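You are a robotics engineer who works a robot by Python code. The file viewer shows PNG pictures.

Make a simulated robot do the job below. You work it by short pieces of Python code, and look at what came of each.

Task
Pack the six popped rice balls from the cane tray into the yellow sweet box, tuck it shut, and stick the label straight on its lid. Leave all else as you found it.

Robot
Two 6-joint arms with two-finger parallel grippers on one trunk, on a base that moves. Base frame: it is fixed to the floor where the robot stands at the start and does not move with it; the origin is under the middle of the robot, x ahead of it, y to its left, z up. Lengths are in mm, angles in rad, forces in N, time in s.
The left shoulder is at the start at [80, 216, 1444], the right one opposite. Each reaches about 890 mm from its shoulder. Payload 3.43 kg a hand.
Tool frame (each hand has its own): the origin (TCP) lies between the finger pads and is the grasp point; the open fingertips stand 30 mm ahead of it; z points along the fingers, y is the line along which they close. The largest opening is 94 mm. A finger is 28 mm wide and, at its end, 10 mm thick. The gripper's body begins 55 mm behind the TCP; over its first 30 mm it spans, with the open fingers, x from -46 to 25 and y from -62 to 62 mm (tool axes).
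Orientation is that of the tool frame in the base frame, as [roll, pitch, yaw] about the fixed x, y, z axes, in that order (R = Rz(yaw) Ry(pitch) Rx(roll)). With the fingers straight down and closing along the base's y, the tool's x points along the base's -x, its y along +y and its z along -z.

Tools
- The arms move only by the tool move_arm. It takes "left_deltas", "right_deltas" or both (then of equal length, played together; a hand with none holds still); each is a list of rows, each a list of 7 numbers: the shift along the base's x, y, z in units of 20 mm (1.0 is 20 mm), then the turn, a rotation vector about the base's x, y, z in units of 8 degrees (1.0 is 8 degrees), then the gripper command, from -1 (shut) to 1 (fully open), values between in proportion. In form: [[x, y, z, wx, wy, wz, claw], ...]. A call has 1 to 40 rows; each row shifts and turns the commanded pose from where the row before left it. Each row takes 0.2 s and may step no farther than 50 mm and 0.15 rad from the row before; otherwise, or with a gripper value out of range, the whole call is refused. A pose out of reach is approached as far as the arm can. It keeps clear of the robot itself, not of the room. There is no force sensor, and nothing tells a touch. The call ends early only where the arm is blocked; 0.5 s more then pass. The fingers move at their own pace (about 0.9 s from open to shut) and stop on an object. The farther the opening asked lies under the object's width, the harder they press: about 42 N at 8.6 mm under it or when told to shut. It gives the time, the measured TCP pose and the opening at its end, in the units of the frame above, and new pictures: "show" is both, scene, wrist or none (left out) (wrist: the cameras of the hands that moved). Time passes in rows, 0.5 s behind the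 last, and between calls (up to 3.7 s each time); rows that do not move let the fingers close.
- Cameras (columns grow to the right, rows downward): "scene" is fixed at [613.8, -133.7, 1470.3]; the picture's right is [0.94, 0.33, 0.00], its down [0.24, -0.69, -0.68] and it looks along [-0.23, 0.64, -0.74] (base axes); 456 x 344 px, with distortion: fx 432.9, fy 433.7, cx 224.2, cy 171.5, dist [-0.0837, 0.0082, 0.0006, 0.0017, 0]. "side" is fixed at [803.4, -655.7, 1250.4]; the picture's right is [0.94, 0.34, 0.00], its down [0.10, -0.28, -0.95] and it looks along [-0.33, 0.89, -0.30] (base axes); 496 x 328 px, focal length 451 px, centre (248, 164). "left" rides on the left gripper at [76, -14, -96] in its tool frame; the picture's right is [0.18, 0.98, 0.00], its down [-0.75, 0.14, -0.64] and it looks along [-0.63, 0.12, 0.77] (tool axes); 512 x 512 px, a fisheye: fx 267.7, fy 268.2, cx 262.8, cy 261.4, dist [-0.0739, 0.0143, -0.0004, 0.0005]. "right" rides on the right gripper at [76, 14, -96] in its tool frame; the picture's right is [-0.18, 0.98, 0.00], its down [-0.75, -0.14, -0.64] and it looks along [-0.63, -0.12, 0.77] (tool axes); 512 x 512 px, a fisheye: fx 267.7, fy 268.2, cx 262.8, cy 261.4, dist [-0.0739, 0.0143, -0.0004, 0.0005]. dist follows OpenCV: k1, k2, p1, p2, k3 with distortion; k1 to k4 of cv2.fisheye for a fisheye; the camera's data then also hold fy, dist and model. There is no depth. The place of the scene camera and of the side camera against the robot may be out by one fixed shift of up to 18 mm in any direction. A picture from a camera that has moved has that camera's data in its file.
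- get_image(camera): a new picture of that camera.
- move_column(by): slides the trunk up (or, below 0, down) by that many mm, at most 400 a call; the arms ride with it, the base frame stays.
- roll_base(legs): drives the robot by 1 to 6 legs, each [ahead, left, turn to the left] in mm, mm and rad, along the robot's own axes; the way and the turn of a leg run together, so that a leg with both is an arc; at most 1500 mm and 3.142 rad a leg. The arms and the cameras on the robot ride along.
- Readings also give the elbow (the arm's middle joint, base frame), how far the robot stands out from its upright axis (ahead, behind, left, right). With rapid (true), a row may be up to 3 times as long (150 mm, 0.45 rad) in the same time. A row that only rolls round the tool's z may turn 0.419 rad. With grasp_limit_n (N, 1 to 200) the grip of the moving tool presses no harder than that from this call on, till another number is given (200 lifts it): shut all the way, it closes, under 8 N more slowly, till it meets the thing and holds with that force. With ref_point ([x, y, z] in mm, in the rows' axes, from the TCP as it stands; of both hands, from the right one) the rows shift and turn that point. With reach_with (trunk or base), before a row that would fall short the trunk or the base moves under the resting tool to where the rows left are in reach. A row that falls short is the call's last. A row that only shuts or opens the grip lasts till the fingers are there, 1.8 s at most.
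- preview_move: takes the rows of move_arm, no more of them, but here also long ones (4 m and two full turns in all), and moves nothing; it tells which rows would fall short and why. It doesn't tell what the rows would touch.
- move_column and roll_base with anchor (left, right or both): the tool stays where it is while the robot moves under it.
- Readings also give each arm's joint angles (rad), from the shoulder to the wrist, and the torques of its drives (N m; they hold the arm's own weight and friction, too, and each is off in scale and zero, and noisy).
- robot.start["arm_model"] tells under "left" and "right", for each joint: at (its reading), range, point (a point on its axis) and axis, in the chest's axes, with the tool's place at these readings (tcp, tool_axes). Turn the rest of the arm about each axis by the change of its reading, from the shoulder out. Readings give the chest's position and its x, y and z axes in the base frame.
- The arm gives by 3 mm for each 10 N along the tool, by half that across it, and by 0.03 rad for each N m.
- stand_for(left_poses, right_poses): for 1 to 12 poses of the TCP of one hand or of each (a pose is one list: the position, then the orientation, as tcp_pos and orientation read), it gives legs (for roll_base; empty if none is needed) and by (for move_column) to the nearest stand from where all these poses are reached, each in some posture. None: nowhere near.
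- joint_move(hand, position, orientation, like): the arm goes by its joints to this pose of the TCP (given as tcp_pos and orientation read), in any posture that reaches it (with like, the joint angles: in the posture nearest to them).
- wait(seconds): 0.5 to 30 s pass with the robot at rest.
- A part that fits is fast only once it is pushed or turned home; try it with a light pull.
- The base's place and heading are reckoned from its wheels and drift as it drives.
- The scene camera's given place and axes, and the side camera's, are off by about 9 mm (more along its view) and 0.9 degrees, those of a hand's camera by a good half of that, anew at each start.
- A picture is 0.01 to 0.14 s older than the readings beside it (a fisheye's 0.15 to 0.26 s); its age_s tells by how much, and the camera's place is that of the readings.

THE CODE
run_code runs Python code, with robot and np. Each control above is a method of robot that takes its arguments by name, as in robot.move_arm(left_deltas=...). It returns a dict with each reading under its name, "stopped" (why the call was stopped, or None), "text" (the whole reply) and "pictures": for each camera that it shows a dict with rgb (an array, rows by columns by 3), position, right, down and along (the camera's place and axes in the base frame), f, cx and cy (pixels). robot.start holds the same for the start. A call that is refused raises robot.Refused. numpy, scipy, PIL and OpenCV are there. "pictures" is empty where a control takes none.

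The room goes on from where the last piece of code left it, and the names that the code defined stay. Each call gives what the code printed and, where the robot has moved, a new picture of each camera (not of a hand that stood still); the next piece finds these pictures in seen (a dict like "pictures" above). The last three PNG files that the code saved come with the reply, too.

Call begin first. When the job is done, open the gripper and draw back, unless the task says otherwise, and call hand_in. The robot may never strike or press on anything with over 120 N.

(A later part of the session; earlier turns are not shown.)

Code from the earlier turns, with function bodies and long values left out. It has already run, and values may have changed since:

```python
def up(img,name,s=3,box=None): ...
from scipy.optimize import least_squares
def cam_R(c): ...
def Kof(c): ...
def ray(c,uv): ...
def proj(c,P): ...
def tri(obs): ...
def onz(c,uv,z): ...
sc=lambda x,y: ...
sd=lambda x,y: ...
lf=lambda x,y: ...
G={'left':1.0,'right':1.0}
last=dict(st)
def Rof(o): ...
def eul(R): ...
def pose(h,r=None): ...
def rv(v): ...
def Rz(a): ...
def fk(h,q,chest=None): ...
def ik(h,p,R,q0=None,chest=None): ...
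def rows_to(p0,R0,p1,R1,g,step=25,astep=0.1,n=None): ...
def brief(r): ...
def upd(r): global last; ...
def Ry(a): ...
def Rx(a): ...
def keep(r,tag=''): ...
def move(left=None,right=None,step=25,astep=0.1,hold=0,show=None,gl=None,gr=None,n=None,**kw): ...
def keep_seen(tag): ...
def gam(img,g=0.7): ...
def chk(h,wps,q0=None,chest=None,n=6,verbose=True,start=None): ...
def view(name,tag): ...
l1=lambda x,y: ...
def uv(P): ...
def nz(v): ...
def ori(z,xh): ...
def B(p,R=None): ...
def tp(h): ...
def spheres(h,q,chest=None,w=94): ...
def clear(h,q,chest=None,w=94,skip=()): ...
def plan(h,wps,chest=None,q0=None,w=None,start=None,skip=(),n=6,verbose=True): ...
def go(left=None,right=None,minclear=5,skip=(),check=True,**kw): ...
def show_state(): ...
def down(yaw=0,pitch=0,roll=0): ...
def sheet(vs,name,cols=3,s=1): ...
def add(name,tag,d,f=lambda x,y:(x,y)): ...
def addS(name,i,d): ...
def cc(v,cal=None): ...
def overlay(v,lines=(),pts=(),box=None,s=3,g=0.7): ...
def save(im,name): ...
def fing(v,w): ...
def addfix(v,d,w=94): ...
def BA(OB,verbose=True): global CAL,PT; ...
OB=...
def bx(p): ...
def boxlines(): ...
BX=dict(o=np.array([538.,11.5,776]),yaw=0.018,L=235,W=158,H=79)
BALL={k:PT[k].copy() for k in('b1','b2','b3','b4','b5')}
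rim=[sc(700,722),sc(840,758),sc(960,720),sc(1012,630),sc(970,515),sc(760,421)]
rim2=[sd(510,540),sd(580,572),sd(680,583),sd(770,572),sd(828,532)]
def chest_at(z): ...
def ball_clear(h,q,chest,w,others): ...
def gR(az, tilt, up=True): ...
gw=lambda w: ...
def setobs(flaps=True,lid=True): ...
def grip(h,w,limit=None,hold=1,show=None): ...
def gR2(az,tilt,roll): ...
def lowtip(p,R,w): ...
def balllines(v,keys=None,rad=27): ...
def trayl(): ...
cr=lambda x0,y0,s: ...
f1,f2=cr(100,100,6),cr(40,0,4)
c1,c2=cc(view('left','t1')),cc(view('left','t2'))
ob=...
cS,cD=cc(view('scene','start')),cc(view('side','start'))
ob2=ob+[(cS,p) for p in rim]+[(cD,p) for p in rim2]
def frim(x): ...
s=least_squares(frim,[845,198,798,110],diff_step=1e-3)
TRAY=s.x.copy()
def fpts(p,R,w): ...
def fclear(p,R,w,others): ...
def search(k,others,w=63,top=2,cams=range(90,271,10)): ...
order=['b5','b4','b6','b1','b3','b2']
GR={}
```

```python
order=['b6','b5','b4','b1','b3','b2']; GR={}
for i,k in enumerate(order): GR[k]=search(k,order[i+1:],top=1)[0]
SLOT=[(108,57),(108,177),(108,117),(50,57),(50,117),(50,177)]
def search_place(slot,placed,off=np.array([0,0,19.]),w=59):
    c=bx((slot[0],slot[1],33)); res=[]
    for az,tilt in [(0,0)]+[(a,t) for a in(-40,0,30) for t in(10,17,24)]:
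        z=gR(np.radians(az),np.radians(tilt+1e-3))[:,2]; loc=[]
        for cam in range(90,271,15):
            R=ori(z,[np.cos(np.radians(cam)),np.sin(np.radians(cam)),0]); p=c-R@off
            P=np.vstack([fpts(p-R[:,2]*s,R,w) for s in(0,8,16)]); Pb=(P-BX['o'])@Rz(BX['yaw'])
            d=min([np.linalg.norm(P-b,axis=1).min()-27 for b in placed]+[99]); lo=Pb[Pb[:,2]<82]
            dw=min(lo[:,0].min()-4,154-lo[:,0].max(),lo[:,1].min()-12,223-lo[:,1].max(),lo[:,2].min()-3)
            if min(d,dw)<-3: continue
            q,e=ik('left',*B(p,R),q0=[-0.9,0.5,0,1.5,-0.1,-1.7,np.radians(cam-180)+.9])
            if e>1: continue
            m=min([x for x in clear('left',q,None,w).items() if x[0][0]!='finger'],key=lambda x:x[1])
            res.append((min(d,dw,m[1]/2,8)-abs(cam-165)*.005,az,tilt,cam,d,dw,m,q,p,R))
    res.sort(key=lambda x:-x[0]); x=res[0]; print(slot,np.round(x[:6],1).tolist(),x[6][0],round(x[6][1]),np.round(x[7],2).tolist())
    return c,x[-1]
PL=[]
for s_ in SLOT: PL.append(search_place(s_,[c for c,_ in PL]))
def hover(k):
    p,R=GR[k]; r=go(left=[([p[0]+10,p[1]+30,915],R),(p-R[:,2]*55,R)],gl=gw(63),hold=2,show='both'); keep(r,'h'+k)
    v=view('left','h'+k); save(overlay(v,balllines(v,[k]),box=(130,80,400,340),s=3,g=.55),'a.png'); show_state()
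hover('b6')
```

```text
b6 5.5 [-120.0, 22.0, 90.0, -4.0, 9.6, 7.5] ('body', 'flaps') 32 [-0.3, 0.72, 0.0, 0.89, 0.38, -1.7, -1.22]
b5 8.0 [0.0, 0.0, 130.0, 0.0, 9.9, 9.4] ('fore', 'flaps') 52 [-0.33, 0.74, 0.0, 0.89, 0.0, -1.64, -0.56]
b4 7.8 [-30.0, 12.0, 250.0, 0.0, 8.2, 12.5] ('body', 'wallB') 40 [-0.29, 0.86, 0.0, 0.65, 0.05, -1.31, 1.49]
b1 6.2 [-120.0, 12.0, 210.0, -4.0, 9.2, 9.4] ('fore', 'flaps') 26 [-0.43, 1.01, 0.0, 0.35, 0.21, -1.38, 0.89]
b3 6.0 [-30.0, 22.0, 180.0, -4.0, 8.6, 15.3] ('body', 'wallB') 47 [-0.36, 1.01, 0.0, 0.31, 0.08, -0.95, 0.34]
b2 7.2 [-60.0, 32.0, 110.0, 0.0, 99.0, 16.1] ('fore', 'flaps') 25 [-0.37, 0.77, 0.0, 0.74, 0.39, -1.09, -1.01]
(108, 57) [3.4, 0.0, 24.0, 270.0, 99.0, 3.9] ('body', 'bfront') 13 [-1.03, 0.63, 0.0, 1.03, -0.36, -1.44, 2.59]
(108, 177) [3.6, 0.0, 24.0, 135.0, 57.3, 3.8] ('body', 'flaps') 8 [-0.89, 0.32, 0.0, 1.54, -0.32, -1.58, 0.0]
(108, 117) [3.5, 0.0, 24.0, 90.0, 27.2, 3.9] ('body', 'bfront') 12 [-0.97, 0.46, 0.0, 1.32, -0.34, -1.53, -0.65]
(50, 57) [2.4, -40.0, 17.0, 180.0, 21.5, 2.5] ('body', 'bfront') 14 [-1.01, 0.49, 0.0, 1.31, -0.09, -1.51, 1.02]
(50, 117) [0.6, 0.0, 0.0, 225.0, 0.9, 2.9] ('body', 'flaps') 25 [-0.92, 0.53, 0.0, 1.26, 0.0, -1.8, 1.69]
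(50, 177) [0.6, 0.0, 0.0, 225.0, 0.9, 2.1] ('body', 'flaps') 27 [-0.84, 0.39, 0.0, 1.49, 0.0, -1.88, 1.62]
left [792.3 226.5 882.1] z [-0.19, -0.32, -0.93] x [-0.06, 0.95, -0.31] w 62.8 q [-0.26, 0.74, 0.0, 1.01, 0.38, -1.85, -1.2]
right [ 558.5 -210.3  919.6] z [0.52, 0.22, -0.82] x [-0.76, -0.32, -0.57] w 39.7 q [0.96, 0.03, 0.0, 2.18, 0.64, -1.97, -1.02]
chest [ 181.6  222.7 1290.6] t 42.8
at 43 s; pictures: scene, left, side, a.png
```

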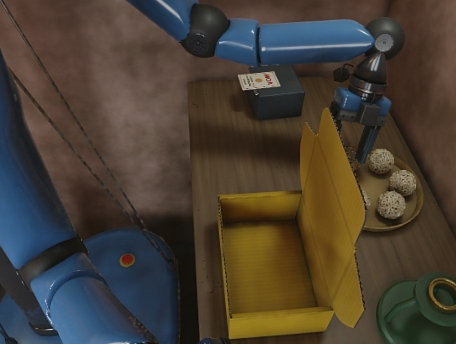

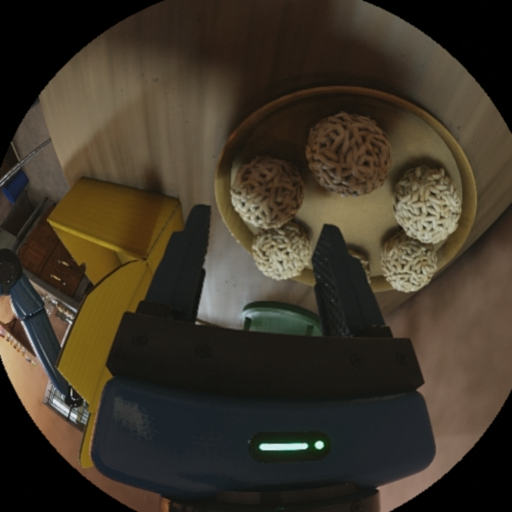

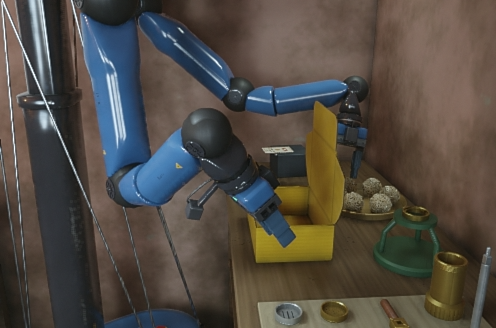

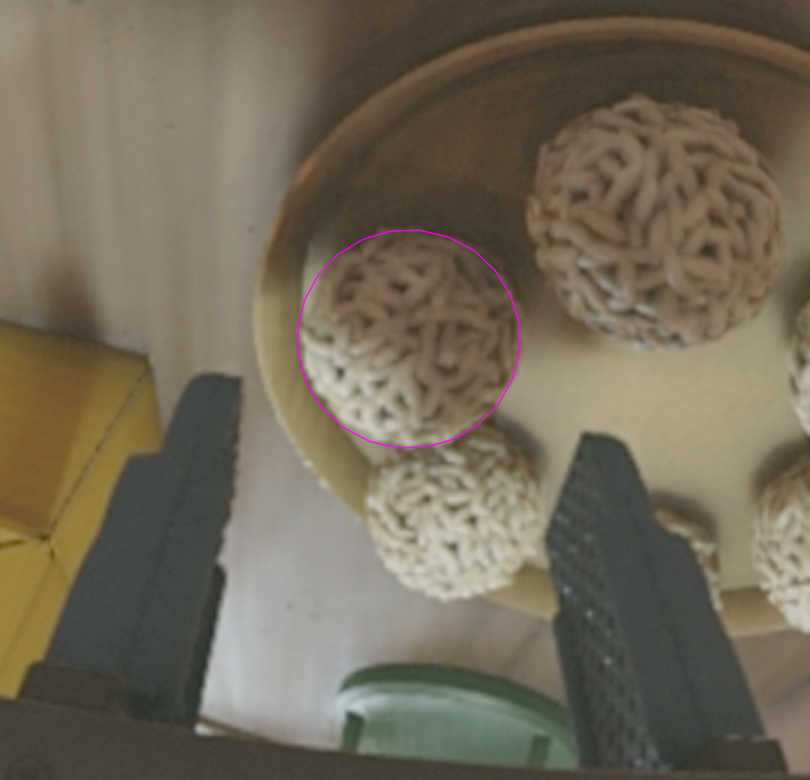

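```python
HELD={}
def pick(k,limit=6):
    p,R=GR[k]
    go(left=(p-R[:,2]*30,R),check=False,step=15)
    go(left=(p,R),check=False,step=10)
    p1,R1=tp('left'); HELD['off']=R1.T@(BALL[k]-p1); HELD['off'][1]=0; print('at',p1-p,'off',HELD['off'])
    r=grip('left',0,limit=limit,hold=1)
    r=grip('left',0,limit=limit,hold=2)
    r=go(left=(p+[0,0,45]-R[:,2]*15,R),check=False,step=12,hold=1,show='both'); keep(r,'l'+k); show_state()
pick('b6')
```

```text
at [-2.1 -0.  -0.1] off [ 3.8  0.  18.5]
left width 51.9 stopped None
left width 51.9 stopped None
left [784.3 213.3 887.9] z [-0.18, -0.33, -0.93] x [-0.06, 0.94, -0.32] w 51.9 q [-0.29, 0.72, 0.0, 1.07, 0.39, -1.86, -1.16]
right [ 558.5 -210.4  919.5] z [0.52, 0.22, -0.82] x [-0.76, -0.32, -0.57] w 39.7 q [0.96, 0.03, 0.0, 2.18, 0.64, -1.97, -1.02]
chest [ 181.6  222.7 1290.5] t 48.6
at 49 s; pictures: scene, left, side
```

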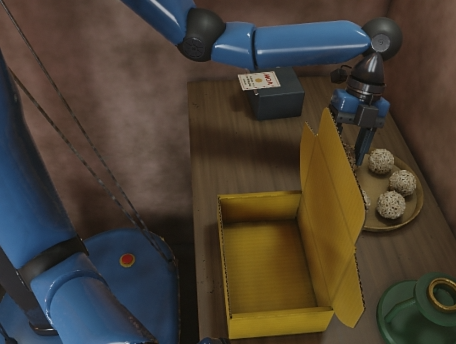

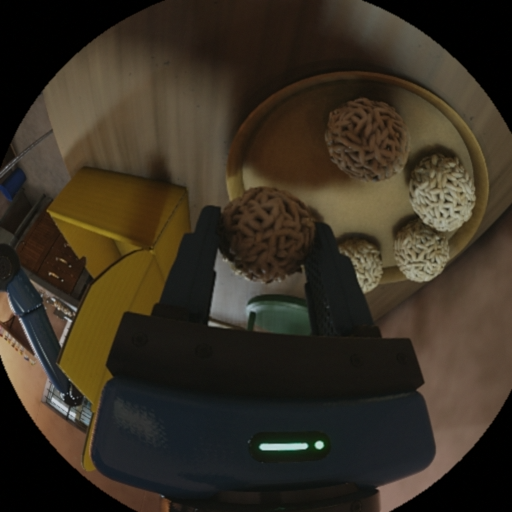

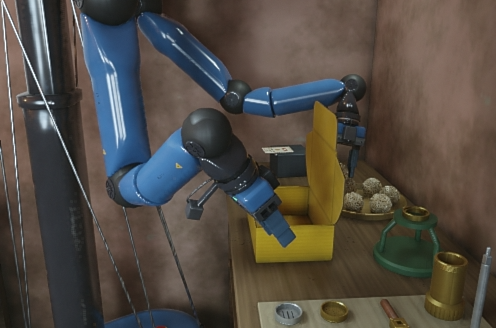

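```python
def pR(az,tilt,cam):
    z=gR(np.radians(az),np.radians(tilt+1e-3))[:,2]; return ori(z,[np.cos(np.radians(cam)),np.sin(np.radians(cam)),0])
PO=[(0,24,90),(0,24,90),(0,24,90),(-40,15,135),(-40,8,135),(-40,8,135)]
def carry(i,run=True):
    az,tilt,cam=PO[i]; R=pR(az,tilt,cam); c=bx((SLOT[i][0],SLOT[i][1],33)); p=c-R@HELD['off']
    p0,R0=tp('left'); Rm=pR(-25,30,cam)
    up_=p-R[:,2]*((918-p[2])/-R[2,2]); 
    Ru=R if tilt>20 else pR(-40,20,cam)
    wps=[([p0[0],max(p0[1],260),915],R0),([745,310,920],Rm),([625,270,920],Rm),([595,150,920],Rm),(up_,Ru)]
    HELD['place']=(p,R,up_,Ru)
    if not run: plan('left',wps+[(p,R)]); return
    r=go(left=wps,minclear=12,step=28,astep=0.12,hold=2,show='both'); keep(r,f'p{i}'); show_state()
    v=view('left',f'p{i}'); save(overlay(v,boxlines(),pts=[c],s=2,g=.55),'a.png')
carry(0,False); carry(0)
```

```text
left 0 [-0.21, 0.7, 0.0, 1.2, 0.4, -1.99, -1.19] [('body/flaps', 36), ('finger/flaps', 41), ('body/lid', 76)]
left 1 [-0.23, 0.24, 0.0, 1.94, 0.11, -1.66, -1.37] [('body/flaps', 54), ('finger/flaps', 63), ('wrist/flaps', 93)]
left 2 [-0.44, -0.02, 0.0, 2.27, 0.0, -1.72, -1.19] [('body/flaps', 55), ('finger/flaps', 57), ('wrist/flaps', 93)]
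left 3 [-0.8, 0.1, 0.0, 2.13, -0.18, -1.73, -0.9] [('finger/bL', 24), ('finger/flaps', 32), ('finger/bfront', 39)]
left 4 [-1.09, 0.61, 0.0, 1.36, -0.37, -1.75, -0.6] [('finger/bL', 22), ('finger/bR', 36), ('finger/bfront', 38)]
left 5 [-1.03, 0.64, 0.0, 1.02, -0.36, -1.44, -0.55] [('body/bR', 0), ('finger/bback', 6), ('finger/table', 8)]
ik err 0.0
off target left [-38.7  79.8   2.1] 0.097
left [595.7  47.2 920.1] z [0.43, -0.09, -0.9] x [0.04, 1.0, -0.08] w 51.9 q [-1.0, 0.36, 0.0, 1.78, -0.32, -1.79, -0.74]
right [ 558.3 -209.9  919.8] z [0.52, 0.22, -0.83] x [-0.76, -0.32, -0.56] w 39.7 q [0.96, 0.03, 0.0, 2.18, 0.64, -1.97, -1.02]
chest [ 181.4  223.2 1290.6] t 53.6
at 54 s; pictures: scene, left, side, a.png
```

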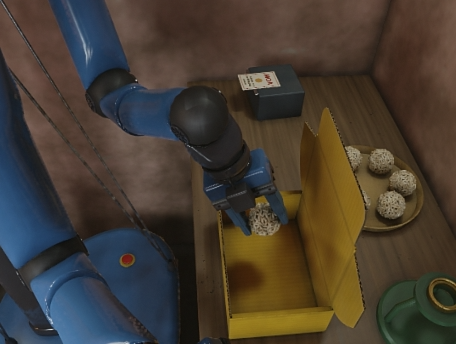

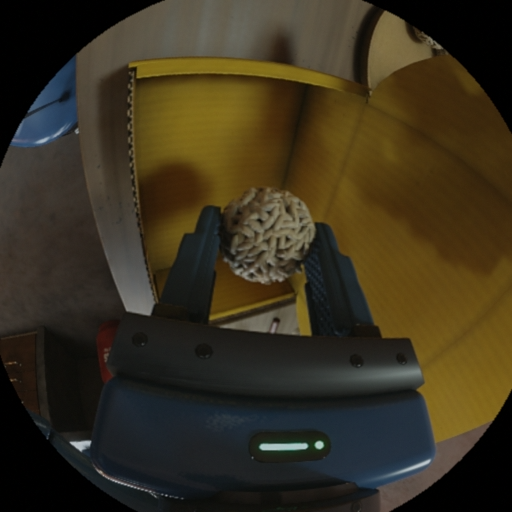

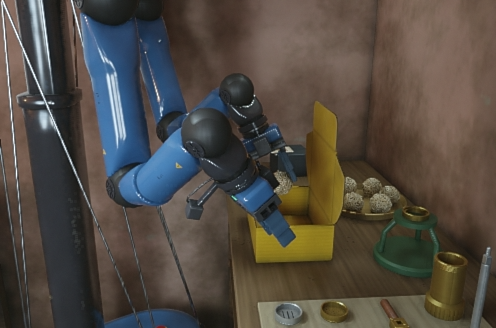

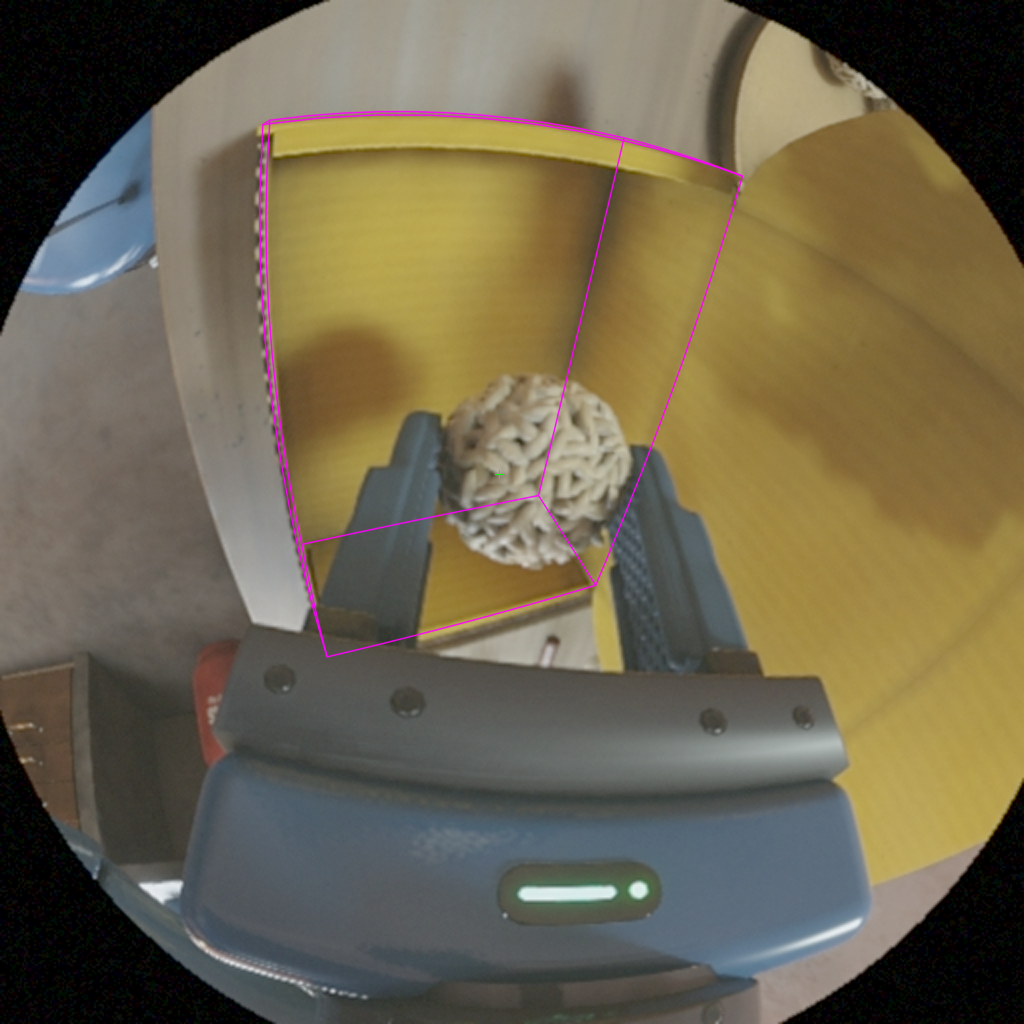

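```python
print(last['text'])
```

```text
clock: 53.6
left_tcp_pos: [526.1, 283.4, 920.1]
left_orientation: [2.695, 0.083, 1.942]
left_gripper_width: 51.9
left_joint angles: [-0.995, 0.358, 0.0, 1.778, -0.318, -1.789, -0.735]
left_joint torques: [-0.2, 14.05, 0.44, 7.24, -0.2, 0.49, -0.1]
left_elbow: [195.5, 420.9, 966.3]
left hand out of reach, approached as far as the arm can: row 22 (row 22: the arm would meet the robot's body; short by 7.0 mm and 0.0 rad)
right_tcp_pos: [595.6, 33.0, 919.8]
right_orientation: [-3.139, 0.6, -2.33]
right_gripper_width: 39.7
right_joint angles: [0.965, 0.028, 0.0, 2.176, 0.641, -1.969, -1.023]
right_joint torques: [-0.52, 7.52, -0.82, 4.37, 0.43, 0.14, -0.04]
right_elbow: [278.4, 93.4, 930.1]
left joints allow a turn about the tool's z of: [2.269, -3.665]
trunk travel left (down, up): [-622.0, 218.0]
robot x, y, heading: [76.0, 278.9, 0.429]
stands out: [459.0, 389.0, 373.0, 543.0]
chest position: [76.0, 277.4, 1290.6]
chest axes: [[0.9102, 0.4143, -0.0002], [-0.4143, 0.9102, -0.0004], [0.0, 0.0004, 1.0]]
at 54 s; pictures: none, as the robot has not moved
```

```python
def preview(h,wps,step=25):
    p0,R0=pose(h); rows=[]
    for w in wps:
        p,R=B(*w); rows+=rows_to(p0,R0,p,R,G[h],step=45,astep=0.14); p0,R0=p,R
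    r=robot.preview_move(**{h+'_deltas':[[float(x) for x in y] for y in rows[:40]]}); print(len(rows),r['text'])
def search_place(slot,placed,off=np.array([0,0,19.]),w=58,top=2):
    c=bx((slot[0],slot[1],33)); res=[]
    for az,tilt in [(0,0)]+[(a,t) for a in(-70,-50,-30,0) for t in(10,17,24,30)]:
        for cam in range(90,271,15):
            R=pR(az,tilt,cam); p=c-R@off
            P=np.vstack([fpts(p-R[:,2]*s,R,w) for s in(0,8,16)]); Pb=(P-BX['o'])@Rz(BX['yaw'])
            d=min([np.linalg.norm(P-b,axis=1).min()-26 for b in placed]+[99]); lo=Pb[Pb[:,2]<82]
            dw=min(lo[:,0].min()-4,154-lo[:,0].max(),lo[:,1].min()-12,223-lo[:,1].max(),lo[:,2].min()-3)
            if min(d,dw)<-3: continue
            q,e=ik('left',*B(p,R),q0=[-0.9,0.5,0,1.5,-0.1,-1.7,np.radians(cam-180)+.9])
            if e>1 or q[0]<-0.95: continue
            m=min([x for x in clear('left',q,None,w).items() if x[0][0]!='finger'],key=lambda x:x[1])
            res.append((min(d,dw,m[1]/2,8)-abs(cam-165)*.005,az,tilt,cam,d,dw,m,q,p,R))
    res.sort(key=lambda x:-x[0])
    for x in res[:top]: print(slot,np.round(x[:6],1).tolist(),x[6][0],round(x[6][1]),np.round(x[7],2).tolist())
    return c,res[0][1:4]
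SLOT=[(106,60),(106,177),(106,118),(48,60),(48,118),(48,177)]
PL=[]
for s_ in SLOT: PL.append(search_place(s_,[c for c,_ in PL],off=HELD['off'] if not PL else np.array([0,0,19.])))
```

```text
(106, 60) [5.1, -30.0, 17.0, 180.0, 99.0, 5.2] ('body', 'flaps') 13 [-0.94, 0.6, 0.0, 1.13, -0.11, -1.45, 0.94]
(106, 60) [4.3, -50.0, 24.0, 180.0, 99.0, 4.4] ('body', 'flaps') 14 [-0.9, 0.49, 0.0, 1.27, -0.0, -1.35, 0.93]
(106, 177) [4.0, -30.0, 24.0, 105.0, 72.1, 4.4] ('body', 'flaps') 9 [-0.81, 0.24, 0.0, 1.65, -0.11, -1.49, -0.57]
(106, 177) [4.0, 0.0, 24.0, 135.0, 55.7, 4.1] ('body', 'flaps') 10 [-0.89, 0.32, 0.0, 1.55, -0.32, -1.59, 0.0]
(106, 118) [3.4, -30.0, 24.0, 105.0, 18.0, 4.4] ('body', 'flaps') 7 [-0.89, 0.37, 0.0, 1.47, -0.14, -1.44, -0.48]
(106, 118) [2.9, -30.0, 24.0, 90.0, 25.1, 3.3] ('body', 'flaps') 12 [-0.89, 0.37, 0.0, 1.47, -0.14, -1.44, -0.74]
(48, 60) [7.3, -70.0, 17.0, 180.0, 19.9, 7.3] ('body', 'bfront') 17 [-0.95, 0.47, 0.0, 1.34, 0.08, -1.52, 0.96]
(48, 60) [5.3, -70.0, 17.0, 165.0, 11.4, 5.3] ('body', 'bfront') 28 [-0.95, 0.47, 0.0, 1.34, 0.08, -1.52, 0.7]
(48, 118) [0.3, 0.0, 0.0, 135.0, 0.6, 0.5] ('body', 'bfront') 27 [-0.92, 0.52, 0.0, 1.28, -0.0, -1.8, 0.12]
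(48, 118) [0.3, 0.0, 0.0, 225.0, 0.6, 1.3] ('body', 'bfront') 27 [-0.92, 0.52, 0.0, 1.28, -0.0, -1.8, 1.69]
(48, 177) [1.0, 0.0, 0.0, 225.0, 1.3, 1.3] ('body', 'bL') 27 [-0.84, 0.39, 0.0, 1.5, -0.0, -1.89, 1.62]
(48, 177) [0.3, 0.0, 0.0, 135.0, 0.6, 0.5] ('body', 'bfront') 27 [-0.84, 0.39, 0.0, 1.5, -0.0, -1.89, 0.05]
at 54 s; pictures: none, as the robot has not moved
```

```python
PO=[(-45,22,180),(-20,24,110),(-30,25,95),(-70,17,170),(-40,4,135),(-40,4,135)]
def target(i):
    az,tilt,cam=PO[i]; R=pR(az,tilt,cam); c=bx((SLOT[i][0],SLOT[i][1],33)); p=c-R@HELD['off']
    up_=p-R[:,2]*((910-p[2])/-R[2,2]); Ru=R if tilt>15 else pR(-50,16,cam)
    HELD['place']=(p,R,up_,Ru,c); return HELD['place']
p,R,up_,Ru,c=target(0)
plan('left',[(up_,Ru),(p,R)]); preview('left',[(up_,Ru),(p,R)])
```

```text
left 0 [-0.92, 0.48, 0.0, 1.58, -0.04, -1.67, 0.93] [('body/flaps', 28), ('body/lid', 31), ('finger/flaps', 37)]
left 1 [-0.91, 0.52, 0.0, 1.24, -0.04, -1.38, 0.93] [('finger/bR', 10), ('finger/table', 11), ('body/flaps', 14)]
ik err 0.0
15 every row is in reach
at 54 s; pictures: scene, side
```

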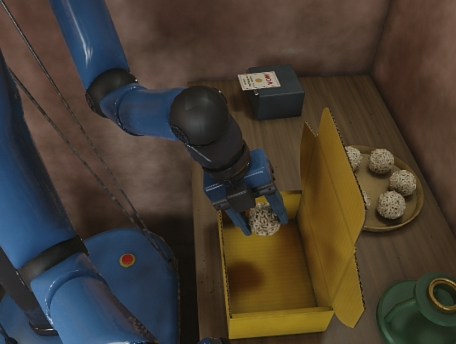

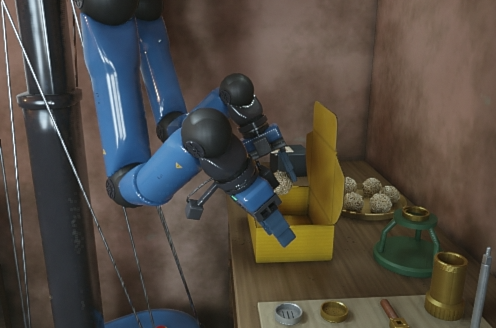

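```python
def put(i,there=False):
    p,R,up_,Ru,c=target(i)
    if not there: go(left=(up_,Ru),minclear=10,astep=0.12)
    assert np.linalg.norm(tp('left')[0]-up_)<8
    go(left=(p-R[:,2]*25,R),check=False,step=18)
    r=go(left=(p,R),check=False,step=9,show='wrist'); keep(r,f'd{i}')
    print('at',tp('left')[0]-p)
    grip('left',last['left_gripper_width']+7,hold=2)
    r=go(left=[(p-R[:,2]*35,R),(up_,Ru)],check=False,step=18,hold=1,show='both'); keep(r,f'u{i}'); show_state()
put(0)
save(gam(view('left','d0')['rgb'],.6),'a.png')
```

```text
off target left [-1.5 -0.3  2.9] 0.005
at [-1.5  0.3  2.9]
left width 58.8 stopped None
left [620.9  -5.9 909.2] z [0.27, -0.26, -0.93] x [-0.96, -0.07, -0.26] w 58.8 q [-0.92, 0.48, 0.0, 1.58, -0.05, -1.67, 0.93]
right [ 559.9 -211.2  918.3] z [0.52, 0.22, -0.83] x [-0.76, -0.32, -0.56] w 39.7 q [0.96, 0.03, 0.0, 2.18, 0.64, -1.97, -1.02]
chest [ 181.3  223.9 1291.5] t 61.6
at 62 s; pictures: scene, left, side, a.png
```

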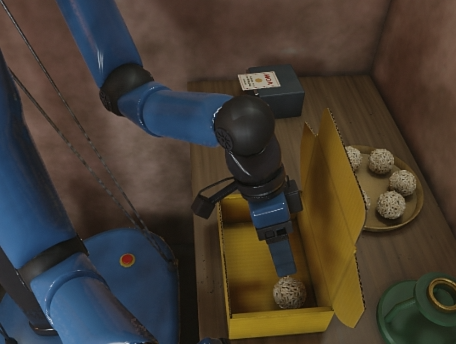

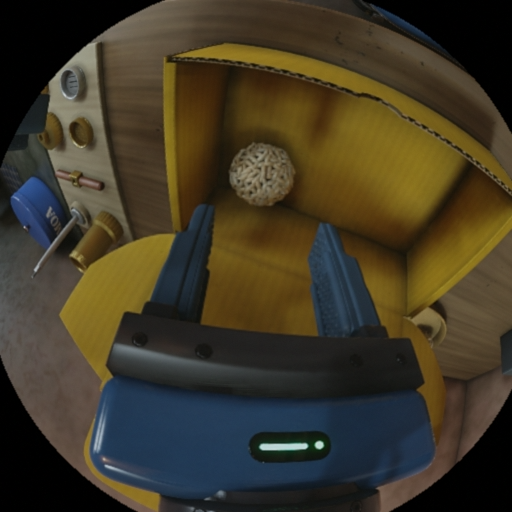

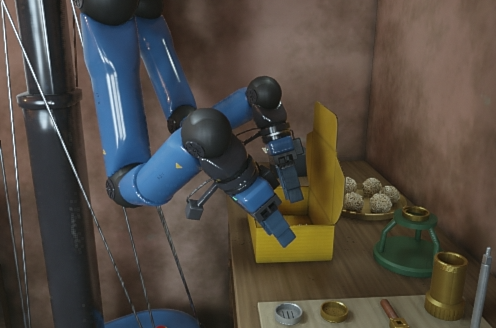

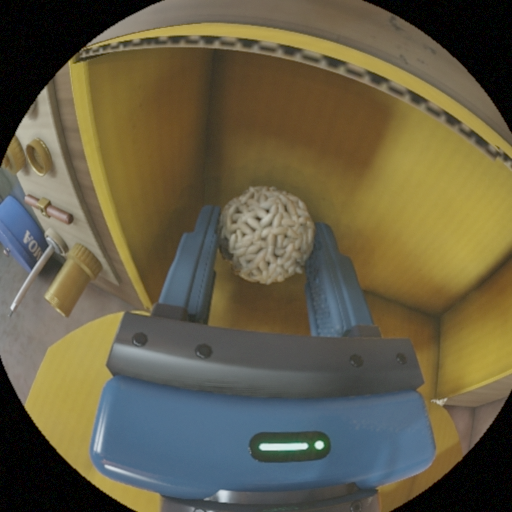

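```python
def target(i):
    az,tilt,cam=PO[i]; R=pR(az,tilt,cam); c=bx((SLOT[i][0],SLOT[i][1],33)); c[2]=BALL[order[i]][2]+1.5; p=c-R@HELD['off']
    up_=p-R[:,2]*((910-p[2])/-R[2,2]); Ru=R if tilt>15 else pR(-50,16,cam)
    HELD['place']=(p,R,up_,Ru,c); return HELD['place']
def camang(R): return np.degrees(np.arctan2(R[1,0],R[0,0]))%360
def back(k):
    p,R=GR[k]; c0=camang(tp('left')[1]); c1=camang(R)
    wps=[([600,150,915],pR(-35,28,c0)),([625,275,915],pR(-25,30,(c0+c1)/2)),([745,310,915],pR(-25,28,c1)),([p[0]-5,max(p[1]+30,250),910],R),(p-R[:,2]*55,R)]
    r=go(left=wps,gl=gw(63),minclear=10,step=32,astep=0.13,hold=2,show='both'); keep(r,'h'+k)
    v=view('left','h'+k); save(overlay(v,balllines(v,order[order.index(k):]),box=(110,60,420,340),s=3,g=.55),'a.png'); show_state()
def carry(i):
    p,R,up_,Ru,c=target(i); cam=PO[i][2]
    p0,R0=tp('left'); c0=camang(R0)
    wps=[([p0[0]-10,max(p0[1],260),910],R0),([745,310,915],pR(-25,28,(c0*2+cam)/3)),([625,275,915],pR(-25,30,(c0+2*cam)/3)),([600,150,915],pR(-35,28,cam)),(up_,Ru)]
    r=go(left=wps,minclear=10,step=30,astep=0.12,hold=1,show='both'); keep(r,f'p{i}')
back('b5')
```

```text
left [822.8 260.7 885. ] z [-0.0, -0.0, -1.0] x [-0.64, 0.77, 0.0] w 62.8 q [-0.32, 0.75, 0.0, 1.06, 0.0, -1.81, -0.57]
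right [ 560.1 -211.   918.2] z [0.52, 0.22, -0.83] x [-0.76, -0.32, -0.56] w 39.7 q [0.96, 0.03, 0.0, 2.18, 0.64, -1.97, -1.02]
chest [ 181.5  224.2 1291.5] t 66.4
at 66 s; pictures: scene, left, side, a.png
```

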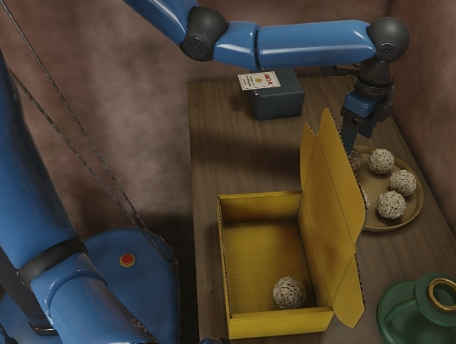

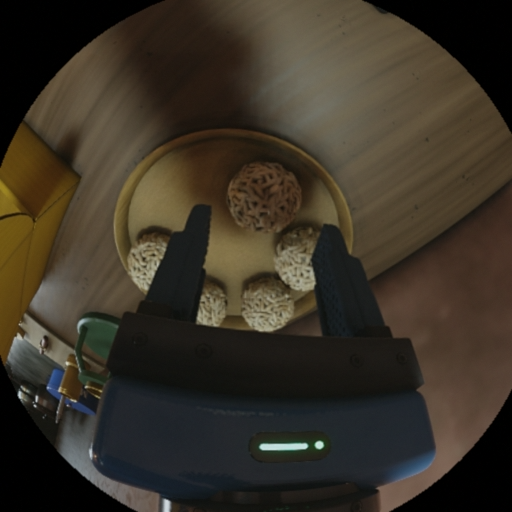

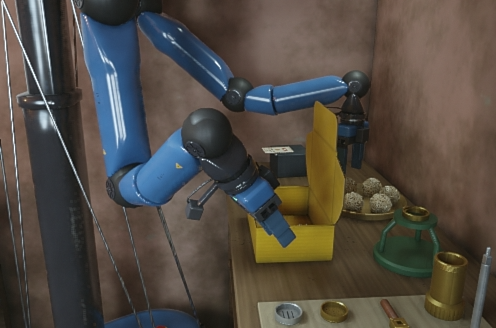

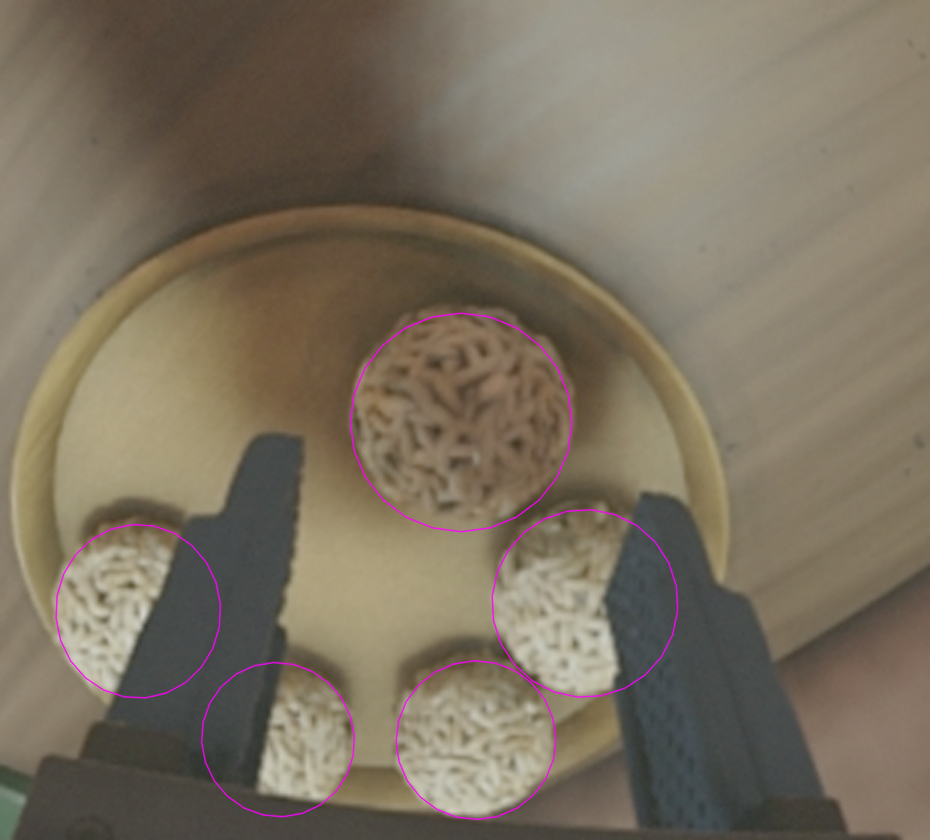

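```python
pick('b5'); assert 46<last['left_gripper_width']<58
carry(1); put(1,there=True)
save(gam(view('left','u1')['rgb'],.6),'b.png')
back('b4')
```

```text
at [-0.1  0.4  1.4] off [-0.4  0.  20.4]
left width 50.9 stopped None
left width 50.9 stopped None
left [822.5 257.1 890. ] z [0.0, 0.0, -1.0] x [-0.64, 0.76, 0.0] w 50.9 q [-0.33, 0.75, 0.0, 1.07, -0.01, -1.82, -0.56]
right [ 560.  -211.1  918.2] z [0.52, 0.22, -0.83] x [-0.76, -0.32, -0.56] w 39.7 q [0.96, 0.03, 0.0, 2.18, 0.64, -1.97, -1.02]
chest [ 181.3  224.  1291.5] t 72.5
off target left [ 1.4  0.6 -2.4] 0.001
at [-1.  -0.6  1.4]
left width 58.6 stopped None
left [600.7  98.9 911.6] z [0.38, -0.14, -0.91] x [-0.25, 0.94, -0.25] w 57.8 q [-0.88, 0.26, 0.0, 1.92, -0.21, -1.79, -0.48]
right [ 559.9 -211.2  918.3] z [0.52, 0.22, -0.83] x [-0.76, -0.32, -0.56] w 39.7 q [0.96, 0.03, 0.0, 2.18, 0.64, -1.97, -1.02]
chest [ 181.2  224.  1291.5] t 82.4
off target left [ 3.2 -1.5 -0.4] 0.002
left [878.  253.9 880.8] z [0.18, -0.1, -0.98] x [-0.35, -0.94, 0.03] w 62.8 q [-0.29, 0.8, 0.0, 0.94, 0.05, -1.54, 1.5]
right [ 560.2 -211.2  918.1] z [0.52, 0.22, -0.83] x [-0.76, -0.32, -0.56] w 39.7 q [0.96, 0.03, 0.0, 2.18, 0.64, -1.97, -1.02]
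chest [ 181.7  223.9 1291.6] t 88.9
at 89 s; pictures: scene, left, side, b.png, a.png
```

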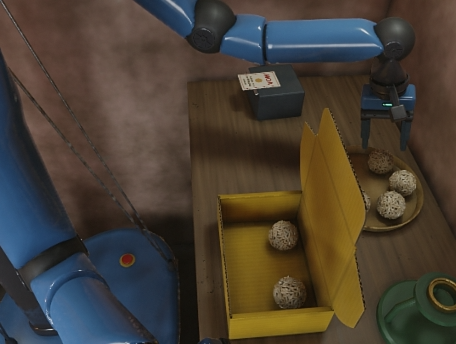

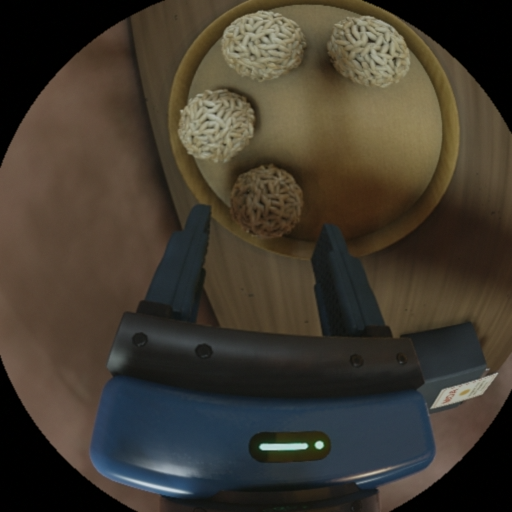

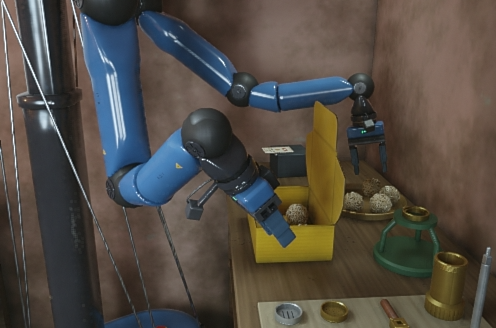

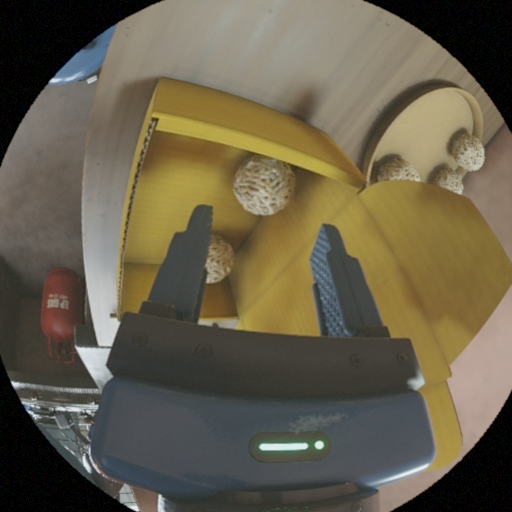

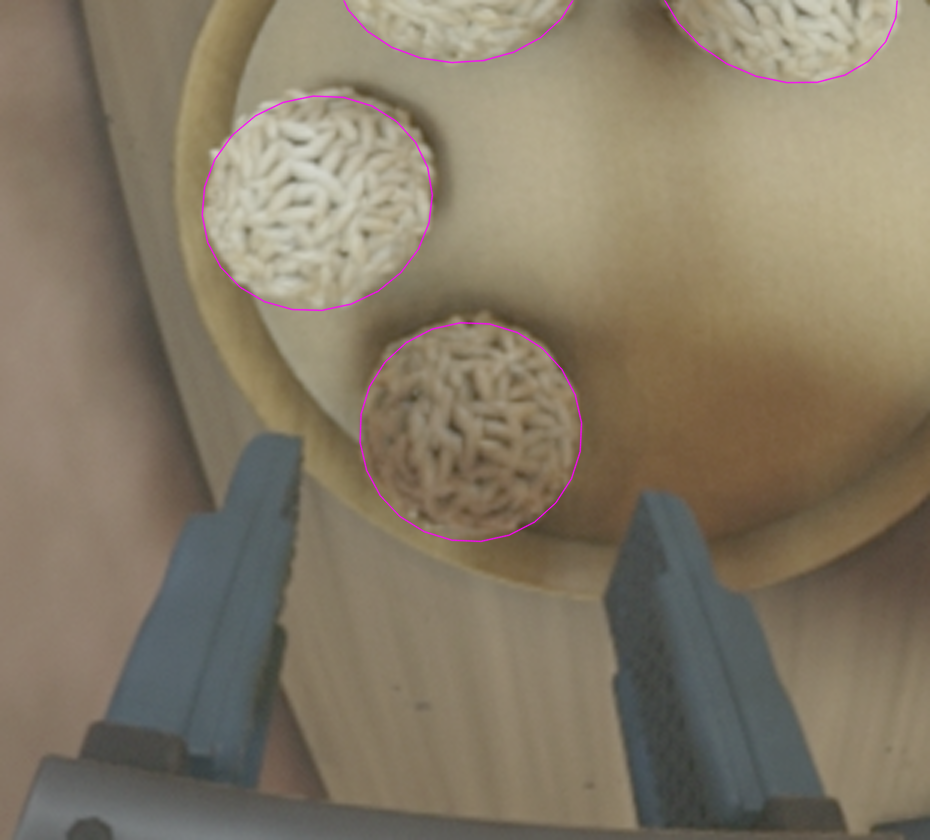

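```python
pick('b4'); assert 46<last['left_gripper_width']<58
carry(2); put(2,there=True)
save(gam(view('left','u2')['rgb'],.6),'b.png')
back('b1')
```

```text
at [-0.3  0.9 -0.7] off [ 0.7  0.  18.5]
left width 51.0 stopped None
left width 51.0 stopped None
left [882.9 253.4 888.8] z [0.18, -0.1, -0.98] x [-0.35, -0.94, 0.03] w 51.0 q [-0.29, 0.83, 0.0, 0.9, 0.05, -1.53, 1.5]
right [ 559.9 -211.1  918.3] z [0.52, 0.22, -0.83] x [-0.76, -0.32, -0.56] w 39.7 q [0.96, 0.03, 0.0, 2.18, 0.64, -1.97, -1.02]
chest [ 181.2  224.1 1291.5] t 95.4
at [-0.7 -0.   1. ]
left width 57.9 stopped None
left [605.   45.4 909.9] z [0.37, -0.21, -0.91] x [0.0, 0.98, -0.22] w 57.9 q [-0.93, 0.33, 0.0, 1.78, -0.17, -1.71, -0.67]
right [ 560.  -211.2  918.2] z [0.52, 0.22, -0.83] x [-0.76, -0.32, -0.56] w 39.7 q [0.96, 0.03, 0.0, 2.18, 0.64, -1.97, -1.02]
chest [ 181.3  223.9 1291.5] t 107.0
left [815.5 155.3 877.8] z [-0.1, -0.18, -0.98] x [-0.86, -0.48, 0.18] w 63.3 q [-0.42, 0.92, 0.0, 0.7, 0.21, -1.65, 0.93]
right [ 560.  -210.8  918.4] z [0.52, 0.22, -0.83] x [-0.76, -0.32, -0.56] w 39.7 q [0.96, 0.03, 0.0, 2.18, 0.64, -1.97, -1.02]
chest [ 181.   224.3 1291. ] t 113.9
at 114 s; pictures: scene, left, side, b.png, a.png
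```

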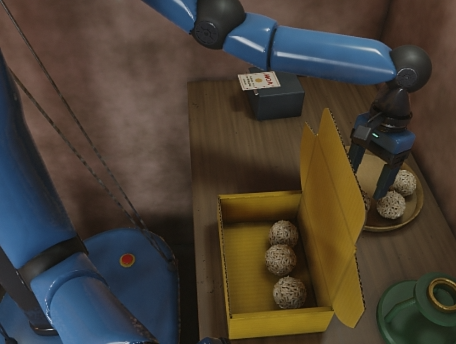

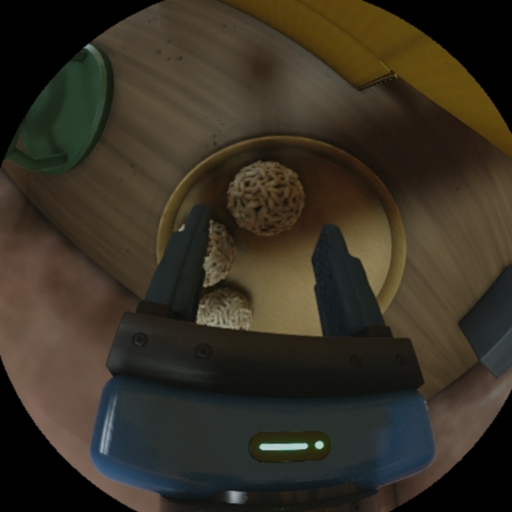

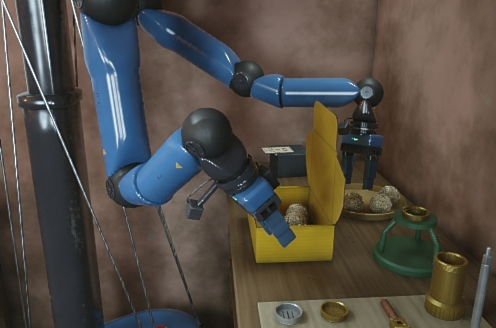

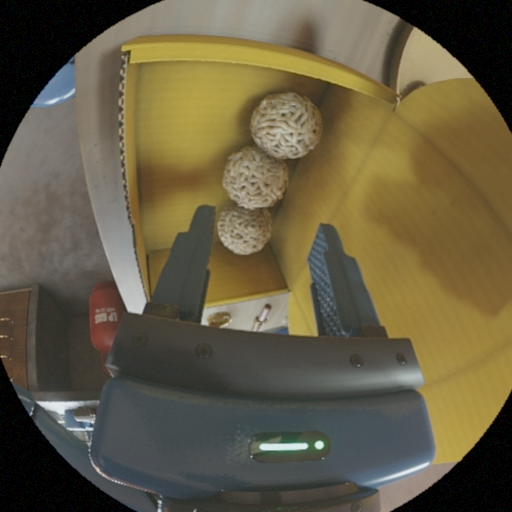

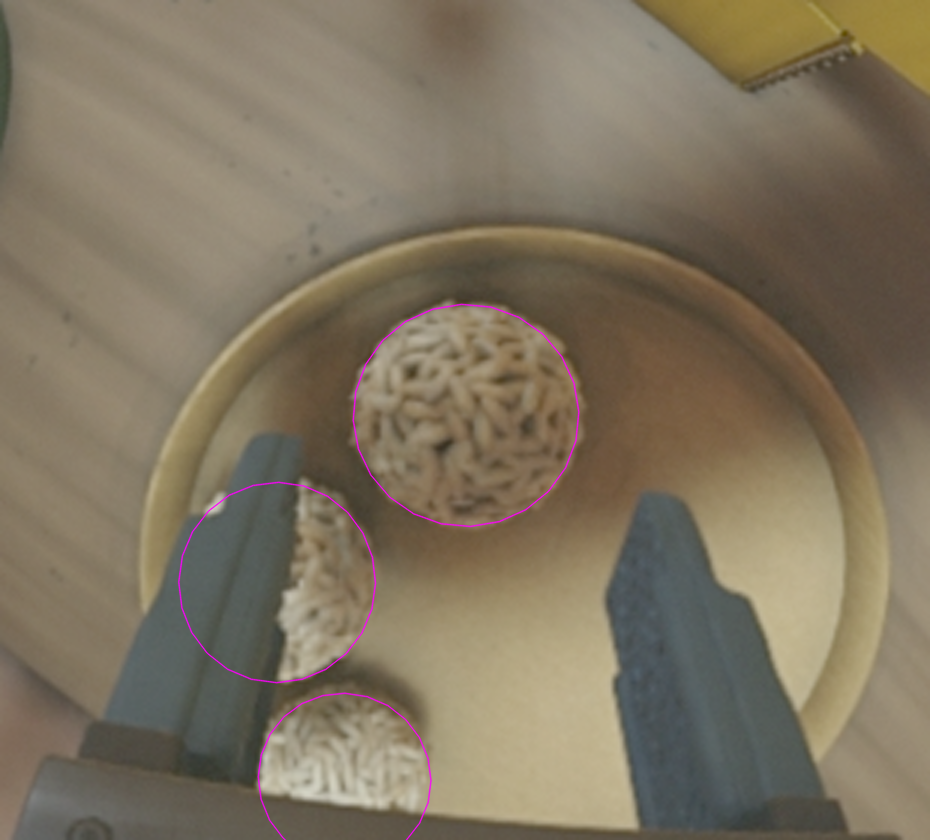

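```python
def inbox(P): return Rz(-BX['yaw'])@(np.array(P)-BX['o'])
cu=cc(view('left','u2'))
IN=[onz(cu,p,808) for p in[(286.5,125.5),(255,177),(244.5,229)]]
print([inbox(p) for p in IN],[inbox(onz(cS,p,808)) for p in[(284,235),(280.5,259),(289.5,292)]])
pick('b1'); assert 46<last['left_gripper_width']<58
for s_ in [(46,60),(44,62),(44,120),(42,120),(46,178)]: search_place(s_,IN,off=HELD['off'],top=1)
```

```text
[array([113.1, 169.3,  32. ]), array([100.1, 118.1,  32. ]), array([104.3,  53.7,  32. ])] [array([115.7, 169.8,  32. ]), array([100.9, 120.9,  32. ]), array([105.1,  58. ,  32. ])]
off target left [-1.3  2.2  0.1] 0.003
off target left [ 0.8 -1.9 -2. ] 0.003
at [ 0.  -2.1 -2. ] off [ 3.4  0.  16.7]
left width 50.9 stopped None
left width 50.9 stopped None
left [812.6 151.6 885.8] z [-0.1, -0.18, -0.98] x [-0.86, -0.48, 0.18] w 50.9 q [-0.43, 0.91, 0.0, 0.74, 0.21, -1.67, 0.96]
right [ 560.  -211.1  918.2] z [0.52, 0.22, -0.83] x [-0.76, -0.32, -0.56] w 39.7 q [0.96, 0.03, 0.0, 2.18, 0.64, -1.97, -1.02]
chest [ 181.7  223.6 1290.8] t 120.8
(46, 60) [5.4, -70.0, 17.0, 180.0, 12.9, 5.5] ('body', 'bfront') 17 [-0.94, 0.48, 0.0, 1.32, 0.08, -1.51, 0.95]
(44, 62) [5.9, -70.0, 17.0, 165.0, 6.4, 5.9] ('body', 'bfront') 26 [-0.95, 0.47, 0.0, 1.33, 0.08, -1.52, 0.7]
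(44, 120) [8.0, 0.0, 0.0, 165.0, 14.3, 16.7] ('body', 'bfront') 28 [-0.92, 0.52, 0.0, 1.28, 0.0, -1.8, 0.64]
(42, 120) [8.0, 0.0, 0.0, 165.0, 15.9, 14.8] ('body', 'bfront') 27 [-0.92, 0.52, 0.0, 1.29, 0.0, -1.8, 0.65]
(46, 178) [0.6, 0.0, 0.0, 135.0, 9.9, 0.8] ('body', 'bfront') 25 [-0.85, 0.39, 0.0, 1.49, 0.0, -1.88, 0.05]
at 121 s; pictures: scene, left, side
```

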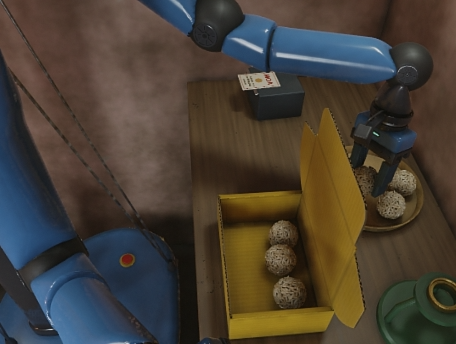

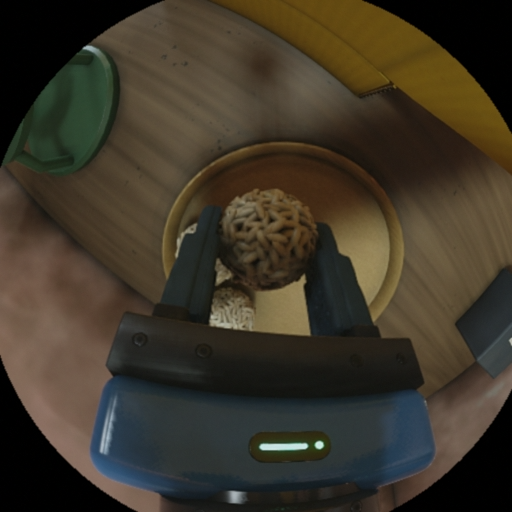

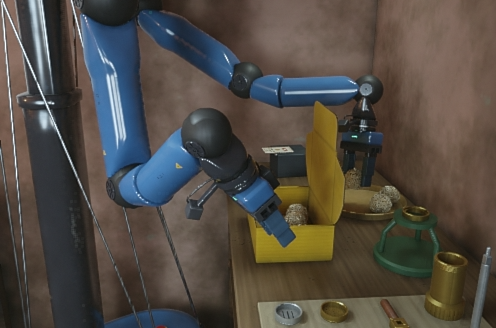

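```python
SLOT[3]=(47,59); PO[3]=(-70,18,178)
carry(3); put(3,there=True)
save(gam(view('left','u3')['rgb'],.6),'b.png')
back('b3')
```

```text
at [ 0.6 -0.1 -0.8]
left width 57.9 stopped None
left [577.5  -5.1 911.4] z [0.1, -0.29, -0.95] x [-0.99, -0.0, -0.1] w 57.9 q [-0.93, 0.46, 0.0, 1.63, 0.1, -1.8, 0.93]
right [ 559.8 -211.   918.3] z [0.52, 0.22, -0.82] x [-0.76, -0.32, -0.57] w 39.7 q [0.96, 0.03, 0.0, 2.18, 0.64, -1.97, -1.02]
chest [ 181.4  223.7 1290.8] t 131.4
left [894.6 200.5 877.9] z [0.33, -0.19, -0.93] x [-0.94, -0.07, -0.32] w 62.8 q [-0.35, 0.79, 0.0, 0.92, 0.07, -1.32, 0.37]
right [ 560.2 -210.7  918.3] z [0.52, 0.22, -0.83] x [-0.76, -0.32, -0.56] w 39.7 q [0.96, 0.03, 0.0, 2.18, 0.64, -1.97, -1.02]
chest [ 181.9  224.1 1290.8] t 136.2
at 136 s; pictures: scene, left, side, b.png, a.png
```

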